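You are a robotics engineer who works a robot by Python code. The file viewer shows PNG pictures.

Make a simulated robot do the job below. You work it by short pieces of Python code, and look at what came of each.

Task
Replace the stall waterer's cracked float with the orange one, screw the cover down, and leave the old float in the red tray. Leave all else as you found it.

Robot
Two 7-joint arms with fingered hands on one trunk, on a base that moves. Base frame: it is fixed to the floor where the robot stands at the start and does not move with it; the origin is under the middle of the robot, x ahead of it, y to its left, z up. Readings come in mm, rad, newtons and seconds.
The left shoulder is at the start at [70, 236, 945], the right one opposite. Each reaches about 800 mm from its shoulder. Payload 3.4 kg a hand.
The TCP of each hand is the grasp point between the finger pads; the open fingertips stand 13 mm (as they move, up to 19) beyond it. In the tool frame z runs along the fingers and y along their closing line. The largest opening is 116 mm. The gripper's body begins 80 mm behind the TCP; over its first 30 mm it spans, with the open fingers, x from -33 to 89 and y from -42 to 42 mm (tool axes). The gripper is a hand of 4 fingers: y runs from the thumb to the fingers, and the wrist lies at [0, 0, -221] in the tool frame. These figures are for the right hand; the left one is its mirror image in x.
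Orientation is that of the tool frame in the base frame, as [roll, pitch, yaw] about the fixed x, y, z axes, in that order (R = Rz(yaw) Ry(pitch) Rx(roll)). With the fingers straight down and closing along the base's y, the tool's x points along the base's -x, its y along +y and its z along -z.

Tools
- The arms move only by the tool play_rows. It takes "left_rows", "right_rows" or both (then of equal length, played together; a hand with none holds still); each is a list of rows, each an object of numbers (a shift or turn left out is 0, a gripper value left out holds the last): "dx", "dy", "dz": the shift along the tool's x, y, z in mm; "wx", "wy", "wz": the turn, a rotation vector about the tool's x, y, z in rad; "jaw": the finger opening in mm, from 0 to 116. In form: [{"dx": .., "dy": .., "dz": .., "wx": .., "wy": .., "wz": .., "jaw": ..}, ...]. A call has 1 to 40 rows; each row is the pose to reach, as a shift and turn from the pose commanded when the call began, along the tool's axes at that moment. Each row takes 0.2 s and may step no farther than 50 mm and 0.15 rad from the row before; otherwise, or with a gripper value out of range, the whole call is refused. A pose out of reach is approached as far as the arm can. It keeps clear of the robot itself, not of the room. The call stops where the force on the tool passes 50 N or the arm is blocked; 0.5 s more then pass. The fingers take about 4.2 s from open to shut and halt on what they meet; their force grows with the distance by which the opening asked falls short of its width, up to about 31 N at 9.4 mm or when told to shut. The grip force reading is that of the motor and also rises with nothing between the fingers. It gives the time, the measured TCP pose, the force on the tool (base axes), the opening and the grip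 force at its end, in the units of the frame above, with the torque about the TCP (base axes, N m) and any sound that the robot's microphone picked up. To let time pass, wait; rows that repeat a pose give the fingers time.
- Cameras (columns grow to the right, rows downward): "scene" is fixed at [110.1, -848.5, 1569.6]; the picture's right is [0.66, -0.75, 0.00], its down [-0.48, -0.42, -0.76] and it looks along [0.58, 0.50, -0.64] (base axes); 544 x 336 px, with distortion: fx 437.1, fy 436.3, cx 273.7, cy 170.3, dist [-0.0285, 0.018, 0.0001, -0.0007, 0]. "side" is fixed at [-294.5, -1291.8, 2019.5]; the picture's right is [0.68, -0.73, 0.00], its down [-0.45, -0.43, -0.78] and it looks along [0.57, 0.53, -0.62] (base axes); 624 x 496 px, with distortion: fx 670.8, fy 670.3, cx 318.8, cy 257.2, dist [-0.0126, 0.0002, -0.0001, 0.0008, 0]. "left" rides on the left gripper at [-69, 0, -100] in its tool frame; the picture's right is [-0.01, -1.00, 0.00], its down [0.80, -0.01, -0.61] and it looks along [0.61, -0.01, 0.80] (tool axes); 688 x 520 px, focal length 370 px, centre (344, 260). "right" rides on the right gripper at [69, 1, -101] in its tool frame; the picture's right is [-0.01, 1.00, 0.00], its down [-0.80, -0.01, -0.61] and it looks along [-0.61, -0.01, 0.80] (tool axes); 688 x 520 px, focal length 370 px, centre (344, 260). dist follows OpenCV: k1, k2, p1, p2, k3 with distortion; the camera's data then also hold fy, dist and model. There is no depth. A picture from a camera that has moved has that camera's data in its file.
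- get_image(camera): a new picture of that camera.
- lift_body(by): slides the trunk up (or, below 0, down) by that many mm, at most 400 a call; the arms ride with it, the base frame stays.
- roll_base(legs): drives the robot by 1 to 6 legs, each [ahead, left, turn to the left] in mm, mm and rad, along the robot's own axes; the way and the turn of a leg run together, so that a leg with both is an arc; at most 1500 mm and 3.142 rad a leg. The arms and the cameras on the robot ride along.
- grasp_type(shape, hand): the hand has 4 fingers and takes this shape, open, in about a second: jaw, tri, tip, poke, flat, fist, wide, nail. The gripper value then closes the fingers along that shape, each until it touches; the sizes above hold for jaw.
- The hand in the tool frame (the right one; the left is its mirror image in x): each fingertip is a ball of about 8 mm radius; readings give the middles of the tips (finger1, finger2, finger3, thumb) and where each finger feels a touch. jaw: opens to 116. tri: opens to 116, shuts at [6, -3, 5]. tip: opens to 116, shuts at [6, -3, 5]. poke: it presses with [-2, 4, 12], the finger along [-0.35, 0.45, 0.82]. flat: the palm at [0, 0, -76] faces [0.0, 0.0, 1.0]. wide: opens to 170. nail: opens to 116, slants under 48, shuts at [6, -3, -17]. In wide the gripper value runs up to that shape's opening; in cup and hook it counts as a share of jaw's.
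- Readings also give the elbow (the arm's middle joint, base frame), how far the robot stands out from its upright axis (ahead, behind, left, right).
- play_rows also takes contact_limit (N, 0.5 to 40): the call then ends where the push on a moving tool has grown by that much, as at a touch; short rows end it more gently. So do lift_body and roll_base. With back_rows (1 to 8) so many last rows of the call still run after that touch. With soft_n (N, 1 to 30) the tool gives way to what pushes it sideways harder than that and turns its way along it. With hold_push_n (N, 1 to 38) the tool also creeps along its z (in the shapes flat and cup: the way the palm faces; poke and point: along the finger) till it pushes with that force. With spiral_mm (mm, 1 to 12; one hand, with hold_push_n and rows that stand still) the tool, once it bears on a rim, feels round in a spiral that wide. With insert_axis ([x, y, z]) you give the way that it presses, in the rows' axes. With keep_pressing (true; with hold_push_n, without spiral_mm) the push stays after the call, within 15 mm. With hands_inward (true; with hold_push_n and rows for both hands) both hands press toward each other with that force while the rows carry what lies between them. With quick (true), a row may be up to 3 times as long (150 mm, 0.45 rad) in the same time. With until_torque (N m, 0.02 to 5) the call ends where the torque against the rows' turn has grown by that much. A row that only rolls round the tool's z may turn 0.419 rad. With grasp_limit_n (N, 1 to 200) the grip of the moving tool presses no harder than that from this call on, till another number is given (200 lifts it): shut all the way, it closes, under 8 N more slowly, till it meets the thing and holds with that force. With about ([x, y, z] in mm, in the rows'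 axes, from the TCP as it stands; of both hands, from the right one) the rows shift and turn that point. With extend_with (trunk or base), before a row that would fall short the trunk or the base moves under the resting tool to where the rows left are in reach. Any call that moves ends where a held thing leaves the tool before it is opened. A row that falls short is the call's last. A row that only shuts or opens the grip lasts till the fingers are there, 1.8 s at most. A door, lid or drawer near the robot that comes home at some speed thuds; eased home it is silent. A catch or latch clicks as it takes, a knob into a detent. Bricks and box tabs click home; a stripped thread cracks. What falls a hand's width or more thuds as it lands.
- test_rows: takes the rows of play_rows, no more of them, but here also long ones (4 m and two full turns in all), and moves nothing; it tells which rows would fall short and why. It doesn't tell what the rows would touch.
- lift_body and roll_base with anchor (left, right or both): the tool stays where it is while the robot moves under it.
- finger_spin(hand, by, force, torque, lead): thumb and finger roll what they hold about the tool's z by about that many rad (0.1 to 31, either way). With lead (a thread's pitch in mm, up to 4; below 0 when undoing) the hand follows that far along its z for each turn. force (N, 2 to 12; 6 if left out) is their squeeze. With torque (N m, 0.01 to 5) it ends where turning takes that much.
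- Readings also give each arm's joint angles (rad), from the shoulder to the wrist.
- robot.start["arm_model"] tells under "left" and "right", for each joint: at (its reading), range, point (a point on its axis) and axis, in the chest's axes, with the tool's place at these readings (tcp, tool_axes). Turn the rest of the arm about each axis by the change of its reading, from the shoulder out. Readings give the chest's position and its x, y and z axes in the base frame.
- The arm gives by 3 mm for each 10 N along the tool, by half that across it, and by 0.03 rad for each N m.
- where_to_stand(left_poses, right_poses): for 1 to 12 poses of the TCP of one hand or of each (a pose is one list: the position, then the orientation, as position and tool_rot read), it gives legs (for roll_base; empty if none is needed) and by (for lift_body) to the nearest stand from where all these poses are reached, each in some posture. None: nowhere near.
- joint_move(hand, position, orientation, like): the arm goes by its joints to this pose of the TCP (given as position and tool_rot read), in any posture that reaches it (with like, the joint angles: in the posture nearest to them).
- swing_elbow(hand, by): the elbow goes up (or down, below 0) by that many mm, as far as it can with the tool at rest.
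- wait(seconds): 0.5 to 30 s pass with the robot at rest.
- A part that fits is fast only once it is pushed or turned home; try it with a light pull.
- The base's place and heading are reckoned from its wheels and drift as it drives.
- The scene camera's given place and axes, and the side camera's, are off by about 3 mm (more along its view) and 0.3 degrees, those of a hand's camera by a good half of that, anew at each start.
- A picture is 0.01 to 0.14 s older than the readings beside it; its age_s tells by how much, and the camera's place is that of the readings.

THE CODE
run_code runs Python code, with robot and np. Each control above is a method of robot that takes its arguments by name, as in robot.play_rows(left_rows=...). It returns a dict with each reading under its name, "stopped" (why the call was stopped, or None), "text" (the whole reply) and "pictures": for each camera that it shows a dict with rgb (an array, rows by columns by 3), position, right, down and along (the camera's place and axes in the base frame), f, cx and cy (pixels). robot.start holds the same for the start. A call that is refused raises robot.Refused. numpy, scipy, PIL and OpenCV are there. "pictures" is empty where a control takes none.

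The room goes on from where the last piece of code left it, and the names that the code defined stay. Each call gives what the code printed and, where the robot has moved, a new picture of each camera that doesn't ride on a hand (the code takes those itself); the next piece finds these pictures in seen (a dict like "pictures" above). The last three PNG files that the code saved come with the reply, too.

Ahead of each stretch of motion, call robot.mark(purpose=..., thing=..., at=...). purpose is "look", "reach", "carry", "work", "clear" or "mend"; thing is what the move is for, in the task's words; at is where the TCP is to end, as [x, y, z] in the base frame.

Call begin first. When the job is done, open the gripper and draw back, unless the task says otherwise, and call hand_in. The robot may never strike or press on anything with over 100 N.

Request:
begin()

```text
The code runs in /workdir/runs/start0.
t: 0.0
left_position: [407.4, 65.0, 1118.8]
left_tool_rot: [-3.142, -0.001, -3.139]
left_wrist_force: [0.8, -0.2, -0.5]
left_wrist_torque: [0.0, -0.01, 0.01]
left_opening: 116.1
left_grip_force: 0.1
left_shape: jaw
left_fingertips: [[-18.6, 66.6, 4.6], [19.0, 66.3, 5.2], [19.6, -66.7, 4.8], [-19.0, -65.9, 4.8]]
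left_joint angles: [2.714, 0.077, -2.164, 0.901, -0.438, 2.009, -0.843]
left_elbow: [200.5, 232.4, 1188.3]
right_position: [373.1, -356.5, 1070.7]
right_tool_rot: [3.14, 0.0, -3.14]
right_wrist_force: [-0.1, 0.7, 0.2]
right_wrist_torque: [0.02, 0.02, 0.01]
right_opening: 116.0
right_grip_force: 0.0
right_shape: jaw
right_fingertips: [[19.0, 65.8, 4.7], [-19.5, 65.9, 4.9], [-18.8, -67.1, 4.4], [19.3, -66.4, 6.0]]
right_joint angles: [0.033, 2.559, 0.271, 1.419, -0.578, 1.876, 1.716]
right_elbow: [91.6, -379.3, 1182.8]
trunk travel left (down, up): [-452.0, 488.0]
robot x, y, heading: [2.6, 0.2, 0.003]
stands out: [501.0, 263.0, 310.0, 451.0]
chest position: [1.5, -0.7, 945.4]
chest axes: [[1.0, 0.0, -0.0019], [0.0, 1.0, 0.001], [0.0019, -0.001, 1.0]]
at 0 s; pictures: scene, side
```

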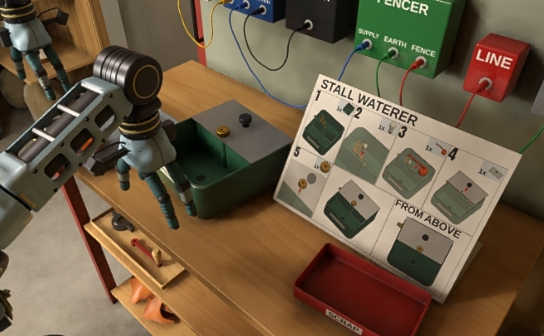

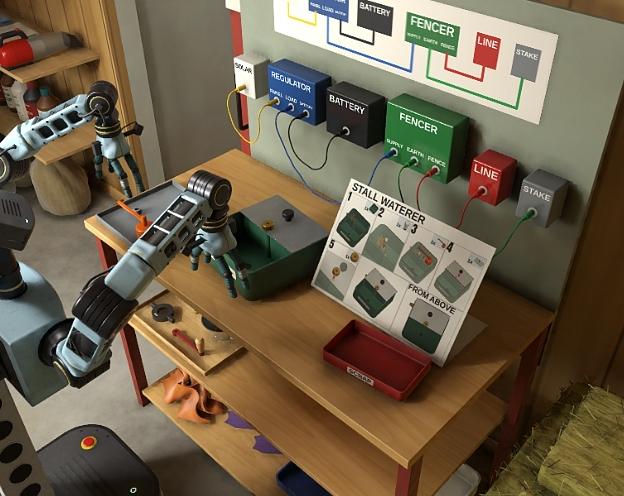

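```python
from PIL import Image
import cv2
def save(p,name,box=None,s=1):
    im=Image.fromarray(np.asarray(p['rgb']).astype(np.uint8))
    if box: im=im.crop(box)
    if s!=1: im=im.resize((int(im.width*s),int(im.height*s)),Image.LANCZOS)
    im.save(name)
print(robot.start.keys())
P={}
for c in ['scene','side','left','right']:
    r=robot.get_image(camera=c)
    P[c]=r['pictures'][c]
    print(c,{k:v for k,v in P[c].items() if k!='rgb'})
save(P['left'],'l.png',s=1.5);save(P['right'],'r.png',s=1.5)
save(P['scene'],'s.png',(265,65,535,310),4.5)
print(robot.start['arm_model'])
```

```text
dict_keys(['stopped', 'text', 't', 'left_position', 'left_tool_rot', 'left_wrist_force', 'left_wrist_torque', 'left_opening', 'left_grip_force', 'left_shape', 'left_fingertips', 'left_joint angles', 'left_elbow', 'right_position', 'right_tool_rot', 'right_wrist_force', 'right_wrist_torque', 'right_opening', 'right_grip_force', 'right_shape', 'right_fingertips', 'right_joint angles', 'right_elbow', 'trunk travel left (down, up)', 'robot x, y, heading', 'stands out', 'chest position', 'chest axes', 'pictures', 'arm_model'])
scene {'position': array([ 110.1, -848.5, 1569.6]), 'right': array([ 0.6591, -0.7521,  0.    ]), 'down': array([-0.4844, -0.4246, -0.7649]), 'along': array([ 0.5753,  0.5041, -0.6441]), 'f': 437.1, 'cx': 273.7, 'cy': 170.3, 'fy': 436.3, 'dist': array([-0.0285,  0.018 ,  0.0001, -0.0007,  0.    ]), 'model': 'radial', 'age_s': 0.018}
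side {'position': array([ -294.5, -1291.8,  2019.5]), 'right': array([ 0.6835, -0.7299,  0.    ]), 'down': array([-0.4547, -0.4258, -0.7822]), 'along': array([ 0.571 ,  0.5347, -0.623 ]), 'f': 670.8, 'cx': 318.8, 'cy': 257.2, 'fy': 670.3, 'dist': array([-0.0126,  0.0002, -0.0001,  0.0008,  0.    ]), 'model': 'radial', 'age_s': 0.038}
left {'position': array([ 474.2,   67.4, 1219.2]), 'right': array([ 0.0085, -0.9999,  0.    ]), 'down': array([-0.7952, -0.0067,  0.6064]), 'along': array([-0.6064, -0.0052, -0.7952]), 'f': 370.3, 'cx': 344.0, 'cy': 260.0, 'age_s': 0.032}
right {'position': array([ 304.7, -356.7, 1171.5]), 'right': array([0.0082, 1.    , 0.0022]), 'down': array([ 0.7958, -0.0078,  0.6055]), 'along': array([ 0.6056, -0.0032, -0.7958]), 'f': 370.3, 'cx': 344.0, 'cy': 260.0, 'age_s': 0.043}
{'left': {'at': [2.71364, 0.07627, -2.16368, 0.90076, -0.4379, 2.0094, -0.84352], 'range': [[-1.15192, 2.96706], [-0.40143, 2.56563], [-2.56563, 2.56563], [0.03491, 2.51327], [-2.86234, 2.86234], [-2.00713, 2.00713], [-3.00197, 3.00197]], 'point': [[68.2, 170.1, 0.0], [68.2, 237.0, 0.0], [102.0, 243.4, 74.5], [196.2, 234.4, 243.3], [261.6, 192.5, 308.4], [400.9, 68.6, 396.9], [401.1, 68.5, 341.9]], 'axis': [[0.0, -1.0, 0.001], [-0.9106, 0.0004, 0.4133], [-0.4121, -0.0771, -0.9079], [0.7376, 0.5567, -0.3821], [-0.6751, 0.6004, -0.4286], [0.6641, 0.7476, 0.0012], [-0.004, 0.002, 1.0]], 'slides': [False, False, False, False, False, False, False], 'tcp': [401.8, 68.2, 175.5], 'tool_axes': [[-1.0, -0.001, -0.004], [-0.001, 1.0, -0.002], [0.004, -0.002, -1.0]]}, 'right': {'at': [0.03334, 2.559, 0.26983, 1.41948, -0.5784, 1.8771, 1.71496], 'range': [[-1.15192, 2.96706], [-0.40143, 2.56563], [-2.56563, 2.56563], [0.03491, 2.51327], [-2.86234, 2.86234], [-2.00713, 2.00713], [-3.00197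, 3.00197]], 'point': [[68.2, -168.2, 0.4], [68.2, -235.1, 0.5], [65.8, -280.2, 69.0], [87.6, -379.0, 234.0], [174.2, -382.2, 286.5], [368.7, -353.8, 349.2], [368.9, -353.9, 294.2]], 'axis': [[0.0, -1.0, 0.001], [-0.9994, 0.0, -0.0353], [-0.0294, -0.5493, 0.8351], [-0.2851, 0.8053, 0.5197], [0.9426, 0.1374, 0.3042], [-0.1439, 0.9896, -0.0013], [0.003, -0.0009, -1.0]], 'slides': [False, False, False, False, False, False, False], 'tcp': [369.4, -354.0, 127.8], 'tool_axes': [[-1.0, -0.0001, -0.003], [-0.0001, 1.0, -0.0009], [0.003, -0.0009, -1.0]]}}
at 0 s; pictures: l.png, r.png, s.png
```

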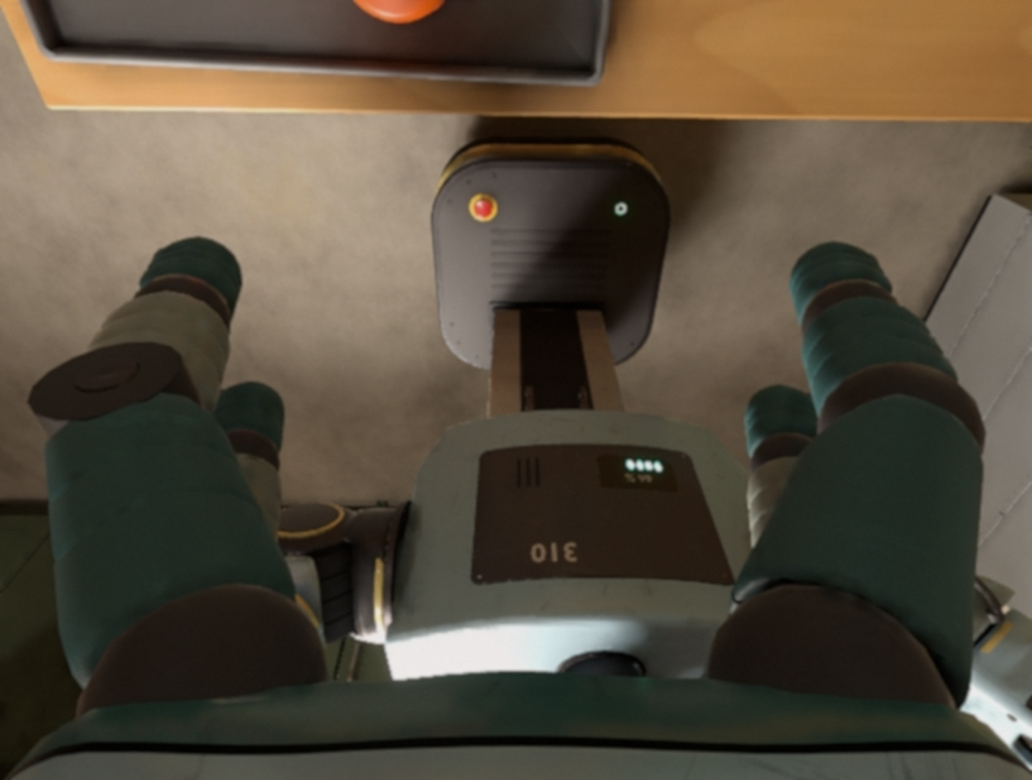

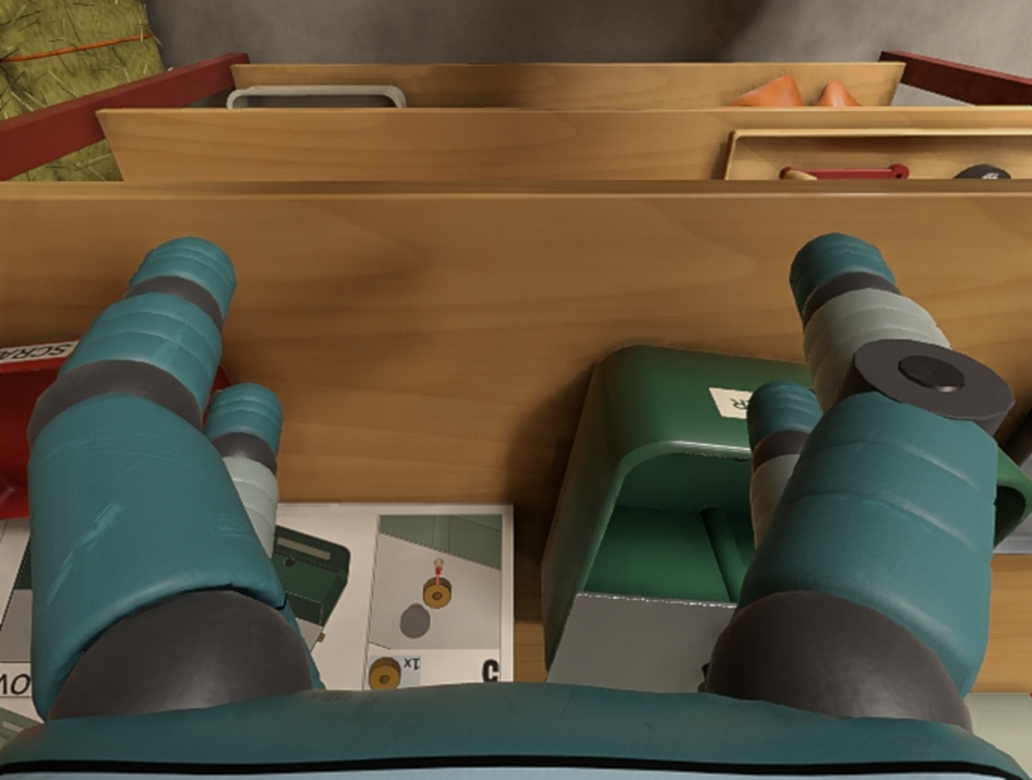

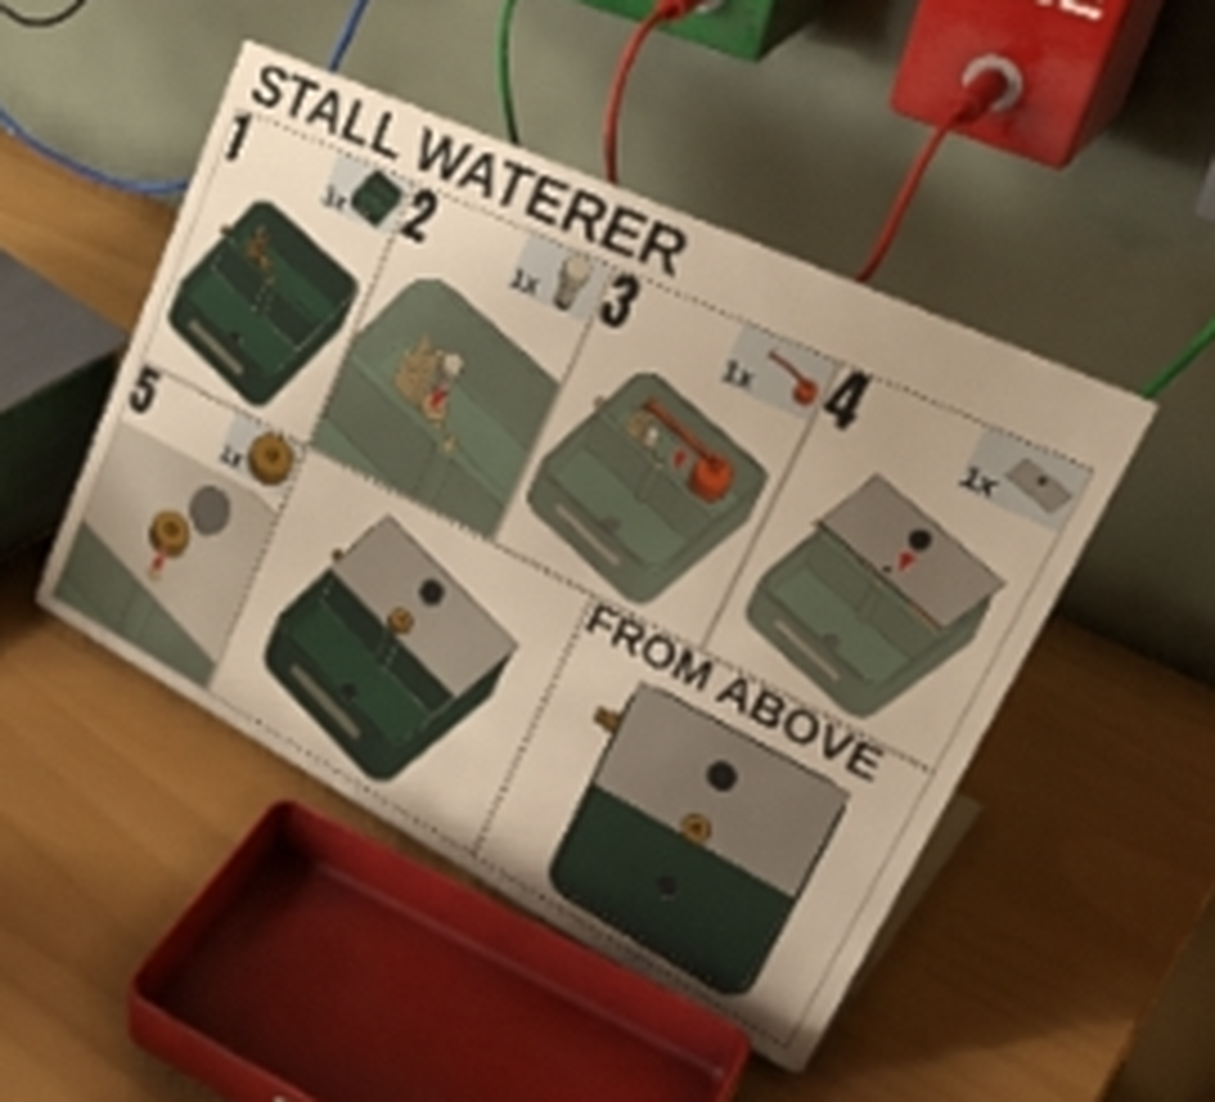

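```python
def avg(c,n=8):
    ps=[robot.get_image(camera=c)['pictures'][c] for i in range(n)]
    p=dict(ps[-1]); p['rgb']=np.mean([q['rgb'].astype(float) for q in ps],0); return p
P['scene']=avg('scene',4);P['side']=avg('side',4)
save(P['scene'],'a.png',(130,80,320,240),6)
save(P['side'],'b.png',(80,150,350,320),4.5)
save(P['side'],'c.png',(300,170,510,410),5)
```

```text
at 0 s; pictures: a.png, b.png, c.png
```

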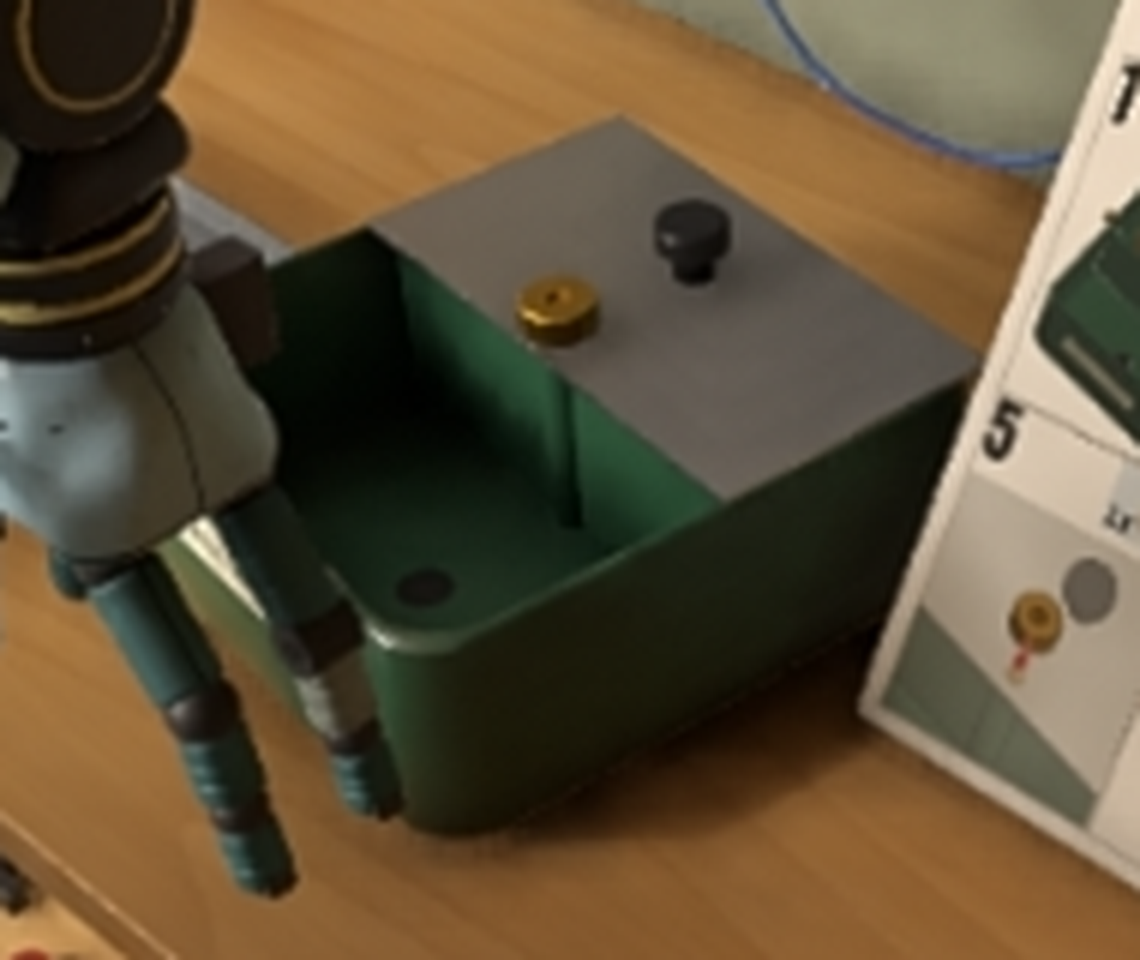

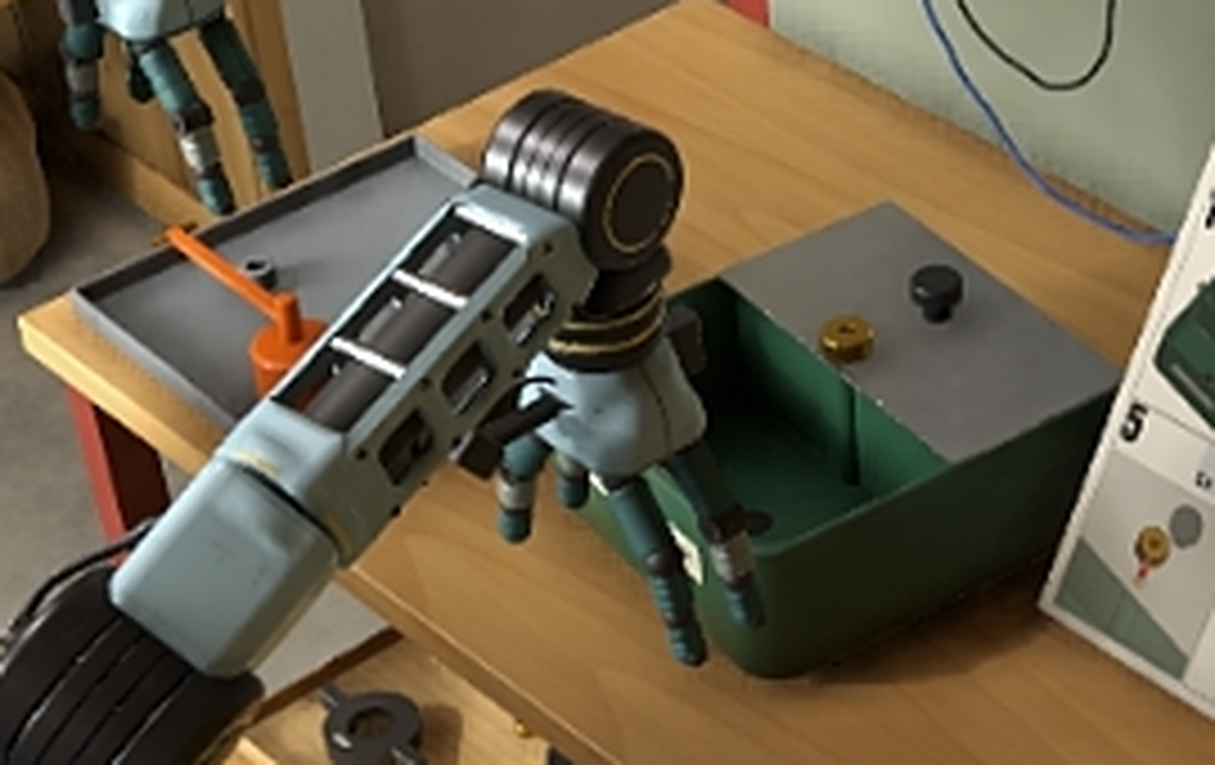

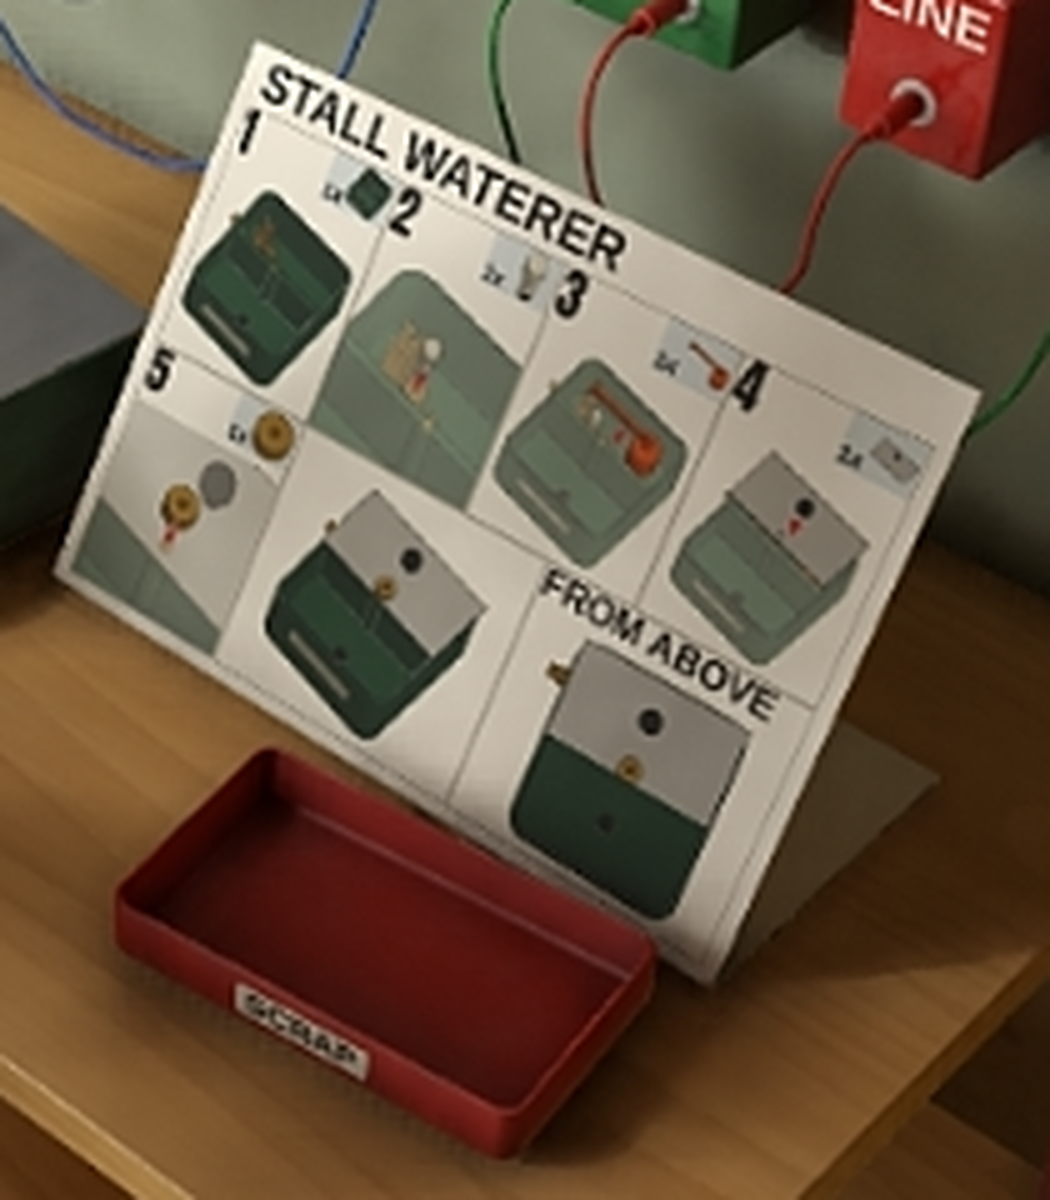

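```python
from scipy.spatial.transform import Rotation as Ro
np.set_printoptions(precision=2,suppress=True,linewidth=150)
def ray(p,uv):
    fx=p['f'];fy=p.get('fy',fx)
    K=np.array([[fx,0,p['cx']],[0,fy,p['cy']],[0,0,1.]])
    d=np.array(p['dist'],float) if 'dist' in p else np.zeros(5)
    x,y=cv2.undistortPoints(np.array([[uv]],float),K,d)[0,0]
    v=x*np.array(p['right'])+y*np.array(p['down'])+np.array(p['along'])
    return np.array(p['position'],float),v/np.linalg.norm(v)
def proj(p,X):
    X=np.atleast_2d(np.array(X,float))-p['position']
    Y=np.stack([X@p['right'],X@p['down'],X@p['along']],1)
    fx=p['f'];fy=p.get('fy',fx)
    K=np.array([[fx,0,p['cx']],[0,fy,p['cy']],[0,0,1.]])
    d=np.array(p['dist'],float) if 'dist' in p else np.zeros(5)
    return cv2.projectPoints(Y,np.zeros(3),np.zeros(3),K,d)[0][:,0]
def onz(p,uv,z):
    o,v=ray(p,uv);return o+v*(z-o[2])/v[2]
def tri(*obs):
    A=np.zeros((3,3));b=np.zeros(3);rs=[]
    for p,uv in obs:
        o,v=ray(p,uv);M=np.eye(3)-np.outer(v,v);A+=M;b+=M@o;rs.append((o,M))
    X=np.linalg.solve(A,b);return X,[round(float(np.linalg.norm(M@(X-o))),1) for o,M in rs]
def cp(u,v,o=(0,0),s=1): return ((u+.5)/s-.5+o[0],(v+.5)/s-.5+o[1])
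A=lambda u,v:(P['scene'],cp(u,v,(130,80),6))
B=lambda u,v:(P['side'],cp(u,v,(80,150),4.5))
C=lambda u,v:(P['side'],cp(u,v,(300,170),5))
Rr=lambda u,v:(P['right'],cp(u,v,(0,0),1.5))
Ll=lambda u,v:(P['left'],cp(u,v,(0,0),1.5))
print('cover FR',tri(A(727,500),B(950,463),Rr(578,594)))
print('sheet corner',tri(A(860,712),B(1040,606),Rr(513,504)))
print('table corner',tri(B(20,318),Ll(48,104)))
print('gray tray corner',tri(B(74,291),Ll(42,52)))
print('nut',tri(A(558,298),B(847,331)))
print('knob',tri(A(693,222),B(937,280)))
```

```text
cover FR (array([ 640.92, -316.67,  958.83]), [0.9, 1.3, 1.8])
sheet corner (array([ 665.85, -360.7 ,  860.07]), [1.5, 3.0, 3.4])
table corner (array([412.05, 329.49, 868.8 ]), [3.7, 3.7])
gray tray corner (array([440.48, 304.7 , 888.2 ]), [4.9, 4.9])
nut (array([ 591.14, -290.89, 1065.08]), [1.2, 1.2])
knob (array([ 741.45, -204.57,  983.38]), [1.6, 1.6])
at 0 s; pictures: none, as the robot has not moved
```

```python
for n,a,b,z in [('BL',(622,115),(888,201),959),('FL',(370,225),(720,277),959),('FR',(727,500),(950,463),959),('BR',(980,358),(1122,370),959),('nut',(558,298),(847,331),972),('knob',(693,222),(937,280),985),('knobbase',(693,272),(937,312),959)]:
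    print(n,onz(*A(*a),z),onz(*B(*b),z))
for uv in [(74,291),(415,137),(225,440)]: print('gray',onz(*B(*uv),875))
for uv in [(42,52),(602,78)]: print('gray L',onz(*Ll(*uv),875))
for uv in [(48,104),(1030,120)]: print('table L',onz(*Ll(*uv),860))
for uv in [(0,198),(1030,193)]: print('table R',onz(*Rr(*uv),860))
for uv in [(20,318),(690,0),(630,765)]: print('table B',onz(*B(*uv),860))
for uv in [(270,745),(115,897),(512,1120),(660,935)]: print('red',onz(*C(*uv),895))
print('sheet br',onz(*C(712,988),860))
for z in (1050,1080,1100): print('sheet top',onz(*C(255,40),z),onz(*C(980,393),z))
print('float',onz(*B(288,340),910),onz(*B(288,298),935),onz(*B(175,235),930),onz(*Ll(400,22),865))
print('spacer',onz(*B(258,268),875))
```

```text
BL [809.29 -90.84 959.  ] [807.43 -94.9  959.  ]
FL [675.59 -74.61 959.  ] [677.04 -80.58 959.  ]
FR [ 641.12 -315.66  959.  ] [ 642.45 -315.92  959.  ]
BR [ 771.57 -329.44  959.  ] [ 775.19 -327.13  959.  ]
nut [ 678.14 -188.27  972.  ] [ 679.13 -193.08  972.  ]
knob [ 739.27 -204.6   985.  ] [ 740.3  -207.99  985.  ]
knobbase [ 740.21 -202.18  959.  ] [ 742.24 -204.98  959.  ]
gray [450.15 316.45 875.  ]
gray [722.33 305.88 875.  ]
gray [425.22 106.48 875.  ]
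gray L [435.95 319.42 875.  ]
gray L [426.31  20.2  875.  ]
table L [408.13 340.17 860.  ]
table L [ 404.47 -237.94  860.  ]
table R [ 404.43 -644.24  860.  ]
table R [406.78 -71.23 860.  ]
table B [418.05 336.46 860.  ]
table B [1002.78  332.18  860.  ]
table B [ 417.79 -286.99  860.  ]
red [ 619.79 -550.67  895.  ]
red [ 494.91 -564.5   895.  ]
red [ 515.11 -777.96  895.  ]
red [ 646.58 -761.12  895.  ]
sheet br [ 665.13 -781.51  860.  ]
sheet top [ 907.81 -284.68 1050.  ] [ 904.19 -740.97 1050.  ]
sheet top [ 870.61 -315.84 1080.  ] [ 867.1  -758.02 1080.  ]
sheet top [ 845.8  -336.62 1100.  ] [ 842.37 -769.38 1100.  ]
float [489.87 121.63 910.  ] [498.71 127.21 935.  ] [494.16 246.55 930.  ] [450.24 129.09 865.  ]
spacer [549.47 249.59 875.  ]
at 0 s; pictures: none, as the robot has not moved
```

```python
def Rdown(yaw):  # tool down; yaw=0: tool x = -X, y=+Y
    return Ro.from_euler('z',yaw).as_matrix()@np.diag([-1.,1,-1])
def rpy(R): return Ro.from_matrix(R).as_euler('xyz').tolist()
def pose(p,yaw): return list(map(float,p))+rpy(Rdown(yaw))
for z in (200,250,300): print('base front',onz(*Ll(550,143),z),onz(*Ll(432,220),z),onz(*Ll(670,220),z))
d=np.radians
rp=[pose((678,-195,972),0),pose((678,-195,1060),0),pose((735,-250,925),d(82)),pose((735,-250,1060),d(82)),pose((570,-680,930),d(98)),pose((480,-400,868),0)]
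lp=[pose((740,-205,980),d(-8)),pose((740,-205,1050),d(-8)),pose((700,200,1050),0)]
print(robot.where_to_stand(right_poses=rp)['text'])
print(robot.where_to_stand(right_poses=rp+[pose((490,150,925),d(90))],left_poses=lp)['text'])
print(robot.where_to_stand(right_poses=rp+[pose((490,150,925),d(90))])['text'])
```

```text
base front [233.15   7.14 200.  ] [ 96.1  221.69 200.  ] [  99.88 -223.4   200.  ]
base front [244.98  10.1  250.  ] [114.65 214.12 250.  ] [ 118.25 -209.14  250.  ]
base front [256.8   13.05 300.  ] [133.2  206.55 300.  ] [ 136.61 -194.87  300.  ]
legs: [[150.0, -75.0, 0.0], [0.0, 0.0, 0.262]]
by: 200.0
legs: None
by: None
legs: [[150.0, -75.0, 0.0], [0.0, 0.0, 0.262]]
by: 200.0
at 0 s; pictures: scene, side
```

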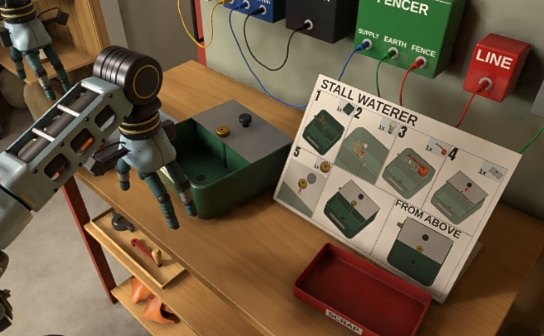

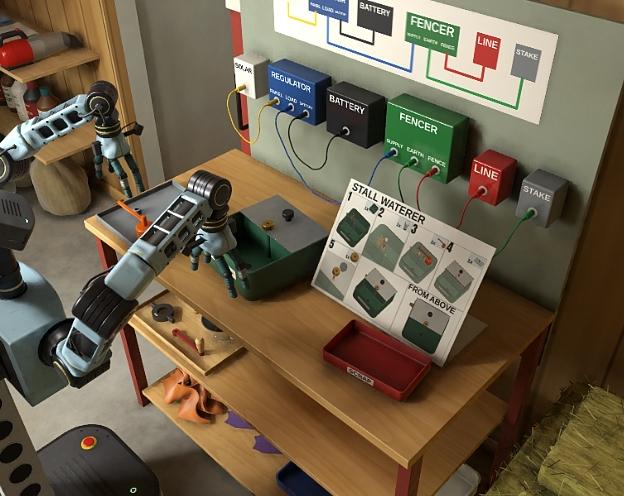

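```python
S=lambda u,v:(P['side'],(u,v))
save(P['side'],'a.png',(0,250,330,496),3.5)
print(tri(Rr(905,63),S(141,391)))
for x in (405,420,435,450):
    o,v=ray(*Rr(570,64)); print(o+v*(x-o[0])/v[0]); o,v=ray(*Rr(570,109)); print('   ',o+v*(x-o[0])/v[0])
print('estop',tri(Ll(483,207),S(88.5,443)),'led',tri(Ll(621,208),S(133,491)))
from scipy.optimize import least_squares
AM=robot.start['arm_model']
def fk(h,q,full=False):
    m=AM[h];R=np.eye(3);t=np.zeros(3);pts=[]
    for i in range(7):
        p=np.array(m['point'][i]);a=np.array(m['axis'][i]);a=a/np.linalg.norm(a)
        pts.append(R@p+t)
        Ri=Ro.from_rotvec(a*(q[i]-m['at'][i])).as_matrix()
        t=R@(p-Ri@p)+t;R=R@Ri
    T=np.array(m['tool_axes']).T
    out=(R@np.array(m['tcp'])+t,R@T)
    return out+(pts,) if full else out
def ik(h,p,R,chest,hd,q0):
    Rc=Ro.from_euler('z',hd).as_matrix();pl=Rc.T@(np.array(p)-chest);Rl=Rc.T@R
    rg=np.array(AM[h]['range'])
    def f(q):
        a,b=fk(h,q);return np.r_[a-pl,300*Ro.from_matrix(b@Rl.T).as_rotvec(),1.0*(q-q0)]
    s=least_squares(f,np.clip(q0,rg[:,0]+1e-3,rg[:,1]-1e-3),bounds=(rg[:,0],rg[:,1]))
    return s.x,np.linalg.norm(s.fun[:6]),Rc@fk(h,s.x,True)[2][3]+chest
for ch,hd in [((110,-80,1145),d(20)),((110,-110,1145),d(30))]:
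    q=np.array(AM['right']['at']);print(ch,hd)
    for p,y in [((678,-195,1060),10),((678,-195,972),10),((600,-430,868),0),((740,-205,975),0),((740,-205,1040),0),((470,-425,880),0),((735,-250,925),82),((735,-250,1060),82),((570,-700,930),98),((490,150,925),90),((490,150,1040),90)]:
        q,e,el=ik('right',p,Rdown(d(y)),np.array(ch),hd,q);print(p,y,q,round(e,1),el)
```

```text
(array([438.04, 291.61, 104.08]), [2.2, 2.2])
[ 405.   -285.86  340.62]
    [ 405.   -308.62  628.11]
[ 420.   -275.27  216.36]
    [ 420.   -301.43  546.85]
[ 435.   -264.67   92.1 ]
    [ 435.   -294.24  465.58]
[ 450.   -254.08  -32.16]
    [ 450.   -287.05  384.32]
estop (array([142.54, 119.64, 248.46]), [5.2, 5.2]) led (array([ 141.14, -123.07,  244.14]), [4.9, 4.9])
(110, -80, 1145) 0.3490658503988659
(678, -195, 1060) 10 [-0.5   2.57  0.37  1.55 -0.69  1.31  2.05] 0.0 [ 430.1  -362.82 1339.17]
(678, -195, 972) 10 [-0.63  2.55  0.32  1.65 -0.77  1.08  2.1 ] 0.0 [ 453.05 -359.35 1317.26]
(600, -430, 868) 0 [-0.25  2.31 -0.54  1.91 -0.84  0.7   1.78] 0.0 [ 389.33 -453.24 1308.52]
(740, -205, 975) 0 [-0.84  2.57  0.43  1.31 -0.75  1.21  2.13] 0.0 [ 482.55 -342.37 1284.81]
(740, -205, 1040) 0 [-0.76  2.57  0.49  1.23 -0.75  1.38  2.12] 0.0 [ 471.83 -344.84 1299.96]
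(470, -425, 880) 0 [ 0.07  2.57 -0.95  2.4  -0.94  0.48  1.78] 0.0 [ 313.76 -435.1  1362.96]
(735, -250, 925) 82 [-0.82  2.57  0.21  1.38 -0.65  1.03  0.57] 0.0 [ 481.31 -348.07 1284.07]
(735, -250, 1060) 82 [-0.62  2.57  0.3   1.26 -0.65  1.37  0.56] 0.0 [ 452.01 -356.61 1319.73]
(570, -700, 930) 98 [ 0.02  2.06 -0.99  1.06 -0.57  1.15 -0.81] 0.0 [ 353.89 -510.44 1252.8 ]
(490, 150, 925) 90 [-1.15  2.57  1.21  2.03 -1.33  1.06  1.72] 142.1 [ 510.85 -318.8  1236.04]
(490, 150, 1040) 90 [-1.15  2.57  1.47  1.94 -1.22  1.31  1.7 ] 132.3 [ 508.43 -318.18 1242.89]
(110, -110, 1145) 0.5235987755982988
(678, -195, 1060) 10 [-0.27  2.51  0.11  1.71 -0.67  1.26  2.1 ] 0.0 [ 441.1  -373.14 1352.8 ]
(678, -195, 972) 10 [-0.42  2.48  0.07  1.8  -0.76  1.02  2.15] 0.0 [ 467.86 -365.88 1333.38]
(600, -430, 868) 0 [-0.04  2.38 -0.88  2.04 -0.79  0.6   1.75] 0.0 [ 410.73 -443.51 1328.  ]
(740, -205, 975) 0 [-0.59  2.57  0.05  1.5  -0.58  1.07  2.1 ] 0.0 [ 491.98 -331.31 1320.86]
(740, -205, 1040) 0 [-0.5   2.57  0.09  1.43 -0.58  1.25  2.09] 0.0 [ 476.39 -339.16 1335.33]
(470, -425, 880) 0 [ 0.58  2.57 -1.37  2.5  -1.33  0.71  2.01] 0.1 [ 274.5  -485.44 1327.31]
(735, -250, 925) 82 [ 1.29  1.28 -1.22  1.57 -1.65  1.65  0.94] 0.0 [ 503.53 -447.3  1125.65]
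(735, -250, 1060) 82 [ 1.56  1.18 -1.13  1.45 -1.63  2.    0.93] 0.0 [ 519.31 -425.55 1156.55]
(570, -700, 930) 98 [ 1.64  2.14 -1.56  1.21 -1.63  1.63 -0.55] 0.0 [ 302.89 -553.86 1136.65]
(490, 150, 925) 90 [ 1.56  0.15 -1.56  1.42 -1.58  1.58  1.8 ] 0.0 [ 530.29 -152.19 1143.34]
(490, 150, 1040) 90 [ 1.74  0.11 -1.42  1.33 -1.44  1.77  1.77] 0.0 [ 521.59 -146.23 1196.61]
at 0 s; pictures: a.png
```

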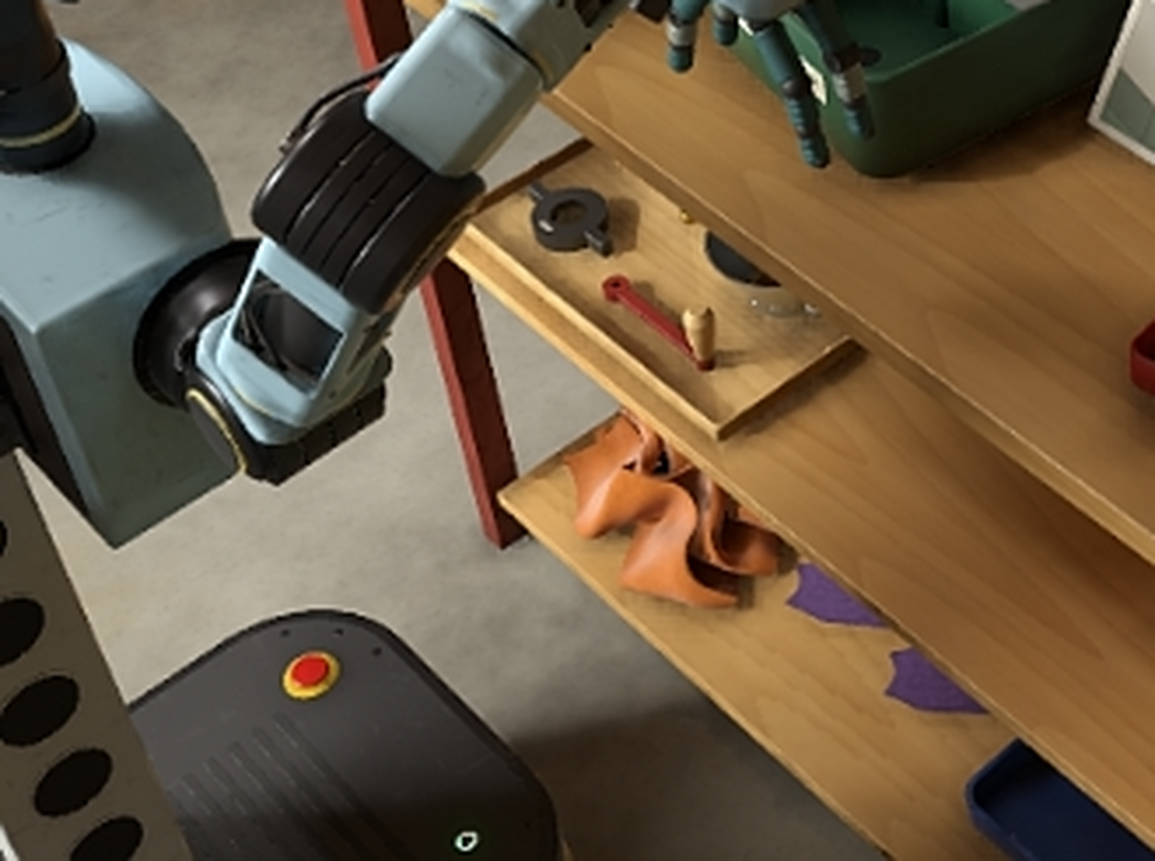

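```python
LAST={}
def show(r,h='right'):
    LAST.update(r)
    print('t',r['t'],'stop:',r['stopped'],'| pos',r[h+'_position'],'rot',r[h+'_tool_rot'],'F',r[h+'_wrist_force'],'T',r[h+'_wrist_torque'],'open',r[h+'_opening'],'grip',r[h+'_grip_force'])
def pic(c): return robot.get_image(camera=c)['pictures'][c]
robot.mark(purpose='reach',thing="the cover's thumb nut",at=[572,-324,1070])
r=robot.roll_base(legs=[[107,-90,0.26]]);print(r['text'])
L1=pic('left');R1=pic('right')
if not r['stopped']:
    r=robot.lift_body(by=250,anchor='right');print(r['text']);show(r)
L2=pic('left');R2=pic('right')
save(L1,'l1.png',s=1.5);save(L2,'l2.png',s=1.5);save(R2,'r2.png',s=1.5)
```

```text
t: 1.7
left_position: [493.4, 94.7, 1118.3]
left_tool_rot: [3.141, -0.001, -2.878]
left_wrist_force: [0.7, -0.9, -1.0]
left_wrist_torque: [0.04, 0.03, -0.03]
left_opening: 116.1
left_grip_force: 0.1
left_shape: jaw
left_fingertips: [[-18.6, 66.6, 4.6], [19.0, 66.3, 5.2], [19.6, -66.7, 4.8], [-19.0, -65.9, 4.8]]
left_joint angles: [2.712, 0.075, -2.164, 0.899, -0.438, 2.011, -0.843]
left_elbow: [250.5, 203.0, 1187.2]
right_position: [571.5, -322.3, 1069.6]
right_tool_rot: [3.138, -0.003, -2.878]
right_wrist_force: [0.4, -0.9, 0.3]
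right_wrist_torque: [0.02, -0.01, -0.01]
right_opening: 116.0
right_grip_force: 0.0
right_shape: jaw
right_fingertips: [[19.0, 65.8, 4.7], [-19.5, 65.9, 4.9], [-18.8, -67.1, 4.4], [19.3, -66.4, 6.0]]
right_joint angles: [0.031, 2.559, 0.271, 1.417, -0.578, 1.878, 1.714]
right_elbow: [307.0, -419.8, 1179.2]
trunk travel left (down, up): [-452.0, 488.0]
robot x, y, heading: [113.3, -76.0, 0.264]
stands out: [503.0, 263.0, 309.0, 452.0]
chest position: [121.5, -76.2, 944.7]
chest axes: [[0.9653, 0.261, -0.003], [-0.261, 0.9654, 0.0016], [0.0034, -0.0007, 1.0]]
t: 6.2
left_position: [493.2, 93.1, 1368.1]
left_tool_rot: [-3.14, -0.001, -2.878]
left_wrist_force: [-0.5, -0.4, -0.7]
left_wrist_torque: [-0.01, -0.01, -0.02]
left_opening: 116.1
left_grip_force: 0.0
left_shape: jaw
left_fingertips: [[-18.6, 66.6, 4.6], [19.0, 66.3, 5.2], [19.6, -66.7, 4.8], [-19.0, -65.9, 4.8]]
left_joint angles: [2.71, 0.077, -2.159, 0.899, -0.442, 2.011, -0.841]
left_elbow: [248.5, 202.8, 1436.6]
right_position: [570.8, -322.7, 1070.6]
right_tool_rot: [3.139, -0.001, -2.878]
right_wrist_force: [-0.2, -0.4, 0.2]
right_wrist_torque: [-0.01, -0.02, 0.02]
right_opening: 116.0
right_grip_force: 0.1
right_shape: jaw
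right_fingertips: [[19.0, 65.8, 4.7], [-19.5, 65.9, 4.9], [-18.8, -67.1, 4.4], [19.3, -66.4, 6.0]]
right_joint angles: [0.038, 2.311, -0.056, 2.094, -0.902, 1.225, 1.937]
right_elbow: [322.5, -478.5, 1378.4]
trunk travel left (down, up): [-702.0, 238.0]
robot x, y, heading: [113.3, -76.1, 0.264]
stands out: [502.0, 263.0, 309.0, 515.0]
chest position: [119.7, -76.3, 1194.2]
chest axes: [[0.9653, 0.261, -0.002], [-0.261, 0.9653, 0.0012], [0.0023, -0.0006, 1.0]]
t 6.2 stop: None | pos [570.8, -322.7, 1070.6] rot [3.139, -0.001, -2.878] F [-0.2, -0.4, 0.2] T [-0.01, -0.02, 0.02] open 116.0 grip 0.1
at 6 s; pictures: scene, side, l1.png, l2.png, r2.png
```

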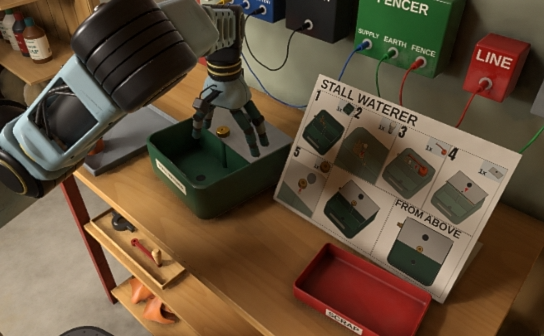

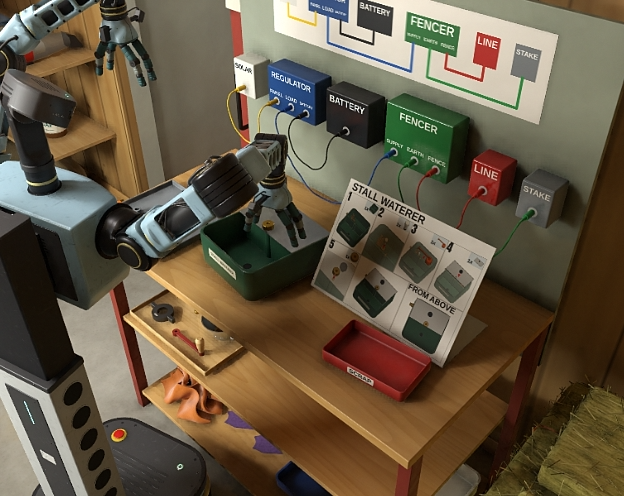

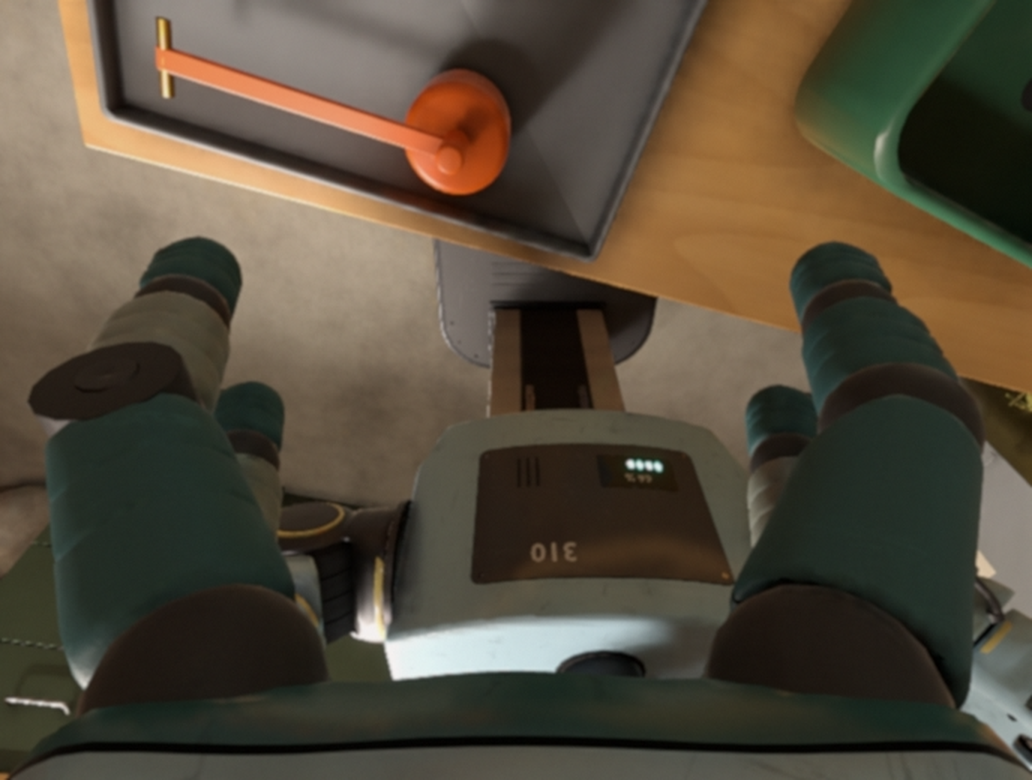

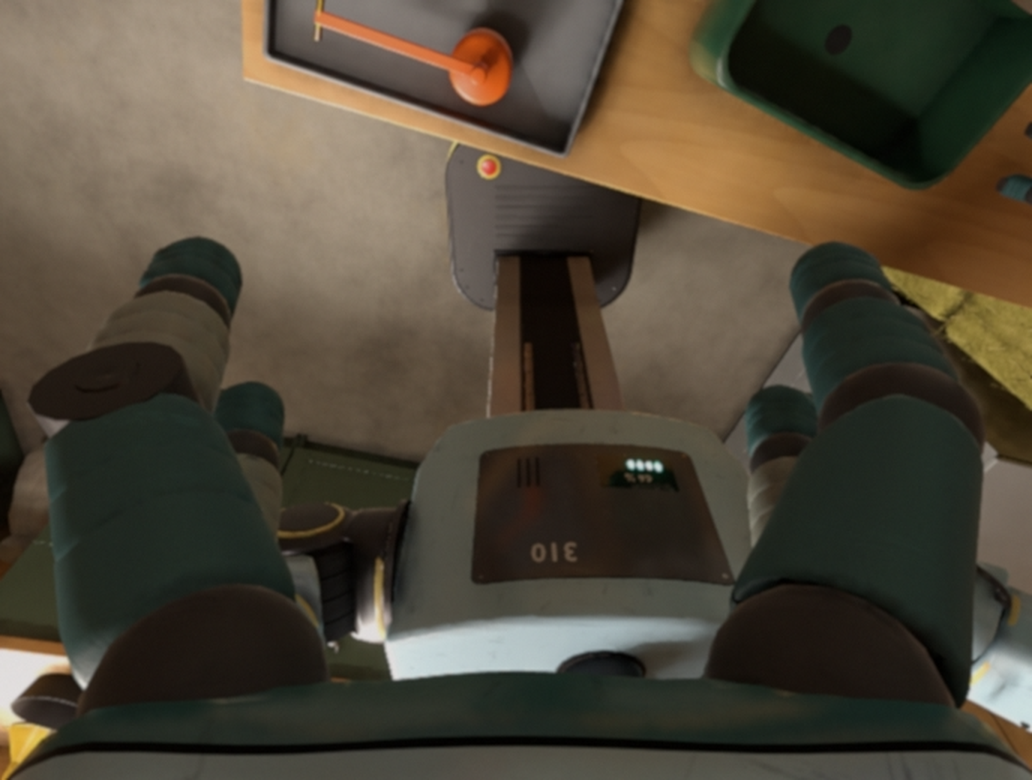

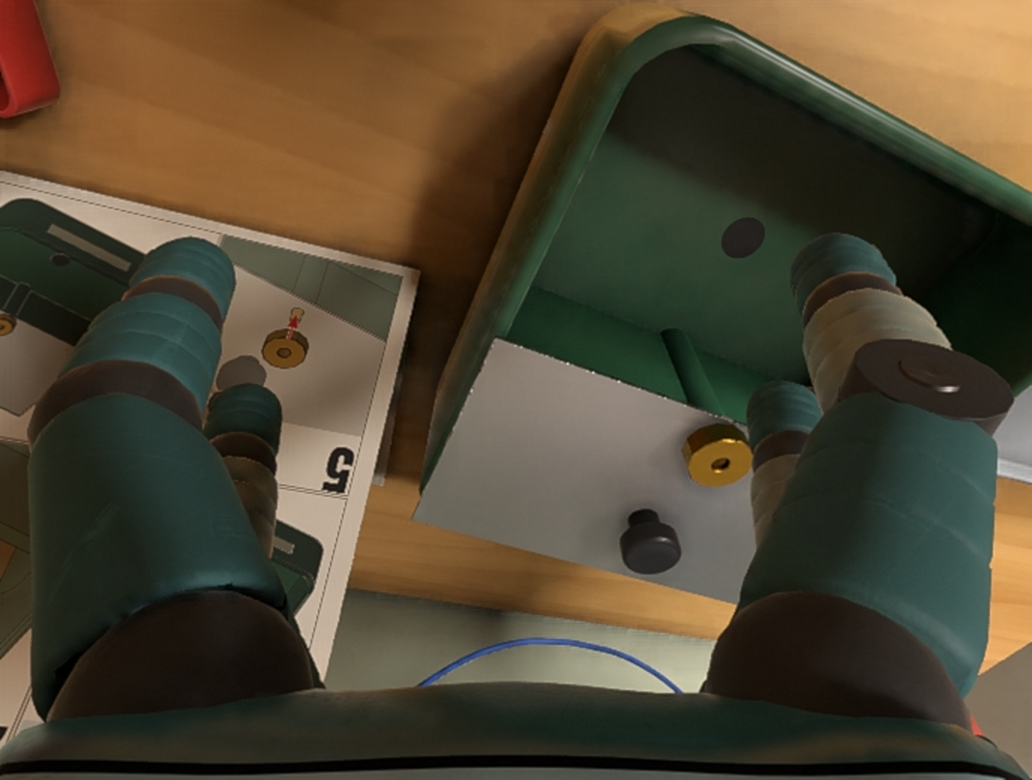

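```python
H=lambda p,u,v,o=(0,0),s=1.5:(p,cp(u,v,o,s))
print('nut',tri(H(R2,721,464),A(558,298),B(847,331)))
print('knob',tri(H(R2,653,556),A(693,222),B(937,280)))
print('FR',tri(H(R2,497,338),A(727,500),B(950,463),Rr(578,594)),tri(H(R2,497,338),Rr(578,594)))
print('BR',tri(H(R2,412,519),A(980,358)))
print('sheet',tri(H(R2,420,270),Rr(513,504)))
print('drain',tri(H(R2,743,237),H(L2,838,40),A(425,587)))
print('post top',tri(H(L1,449,159),H(L2,478,73),B(288,298)))
print('arm end',tri(H(L1,158,57),H(L2,316,16),B(172,231)))
print('pin near',tri(H(L1,168,97),H(L2,317,40),B(153,241)))
print('tablecorner',tri(H(L1,85,146),H(L2,244,78),Ll(48,104),B(20,318)))
print('traycorner',tri(H(L1,592,255),H(L2,566,153),Ll(600,80)))
save(R2,'a.png',(390,260,530,400),7)
save(L1,'b.png',(90,0,360,140),4)
```

```text
nut (array([ 674.84, -191.46,  972.3 ]), [5.6, 2.4, 4.3])
knob (array([ 756.59, -188.47,  966.83]), [3.0, 2.6, 1.8])
FR (array([ 638.17, -316.66,  959.25]), [5.3, 2.1, 3.2, 1.2]) (array([ 629.66, -316.98,  964.14]), [1.7, 1.7])
BR (array([ 765.03, -333.58,  961.51]), [2.6, 2.6])
sheet (array([ 656.07, -360.05,  864.1 ]), [1.5, 1.5])
drain (array([ 589.3 , -186.06,  871.8 ]), [2.0, 4.0, 5.6])
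post top (array([484.67, 121.37, 945.79]), [5.5, 4.3, 9.7])
arm end (array([487.41, 254.08, 935.48]), [3.7, 5.4, 8.9])
pin near (array([471.68, 251.47, 936.66]), [3.0, 6.0, 8.9])
tablecorner (array([409.46, 334.09, 869.27]), [3.5, 5.7, 0.8, 8.4])
traycorner (array([424.99,  22.6 , 872.37]), [1.3, 1.1, 1.7])
at 6 s; pictures: a.png, b.png
```

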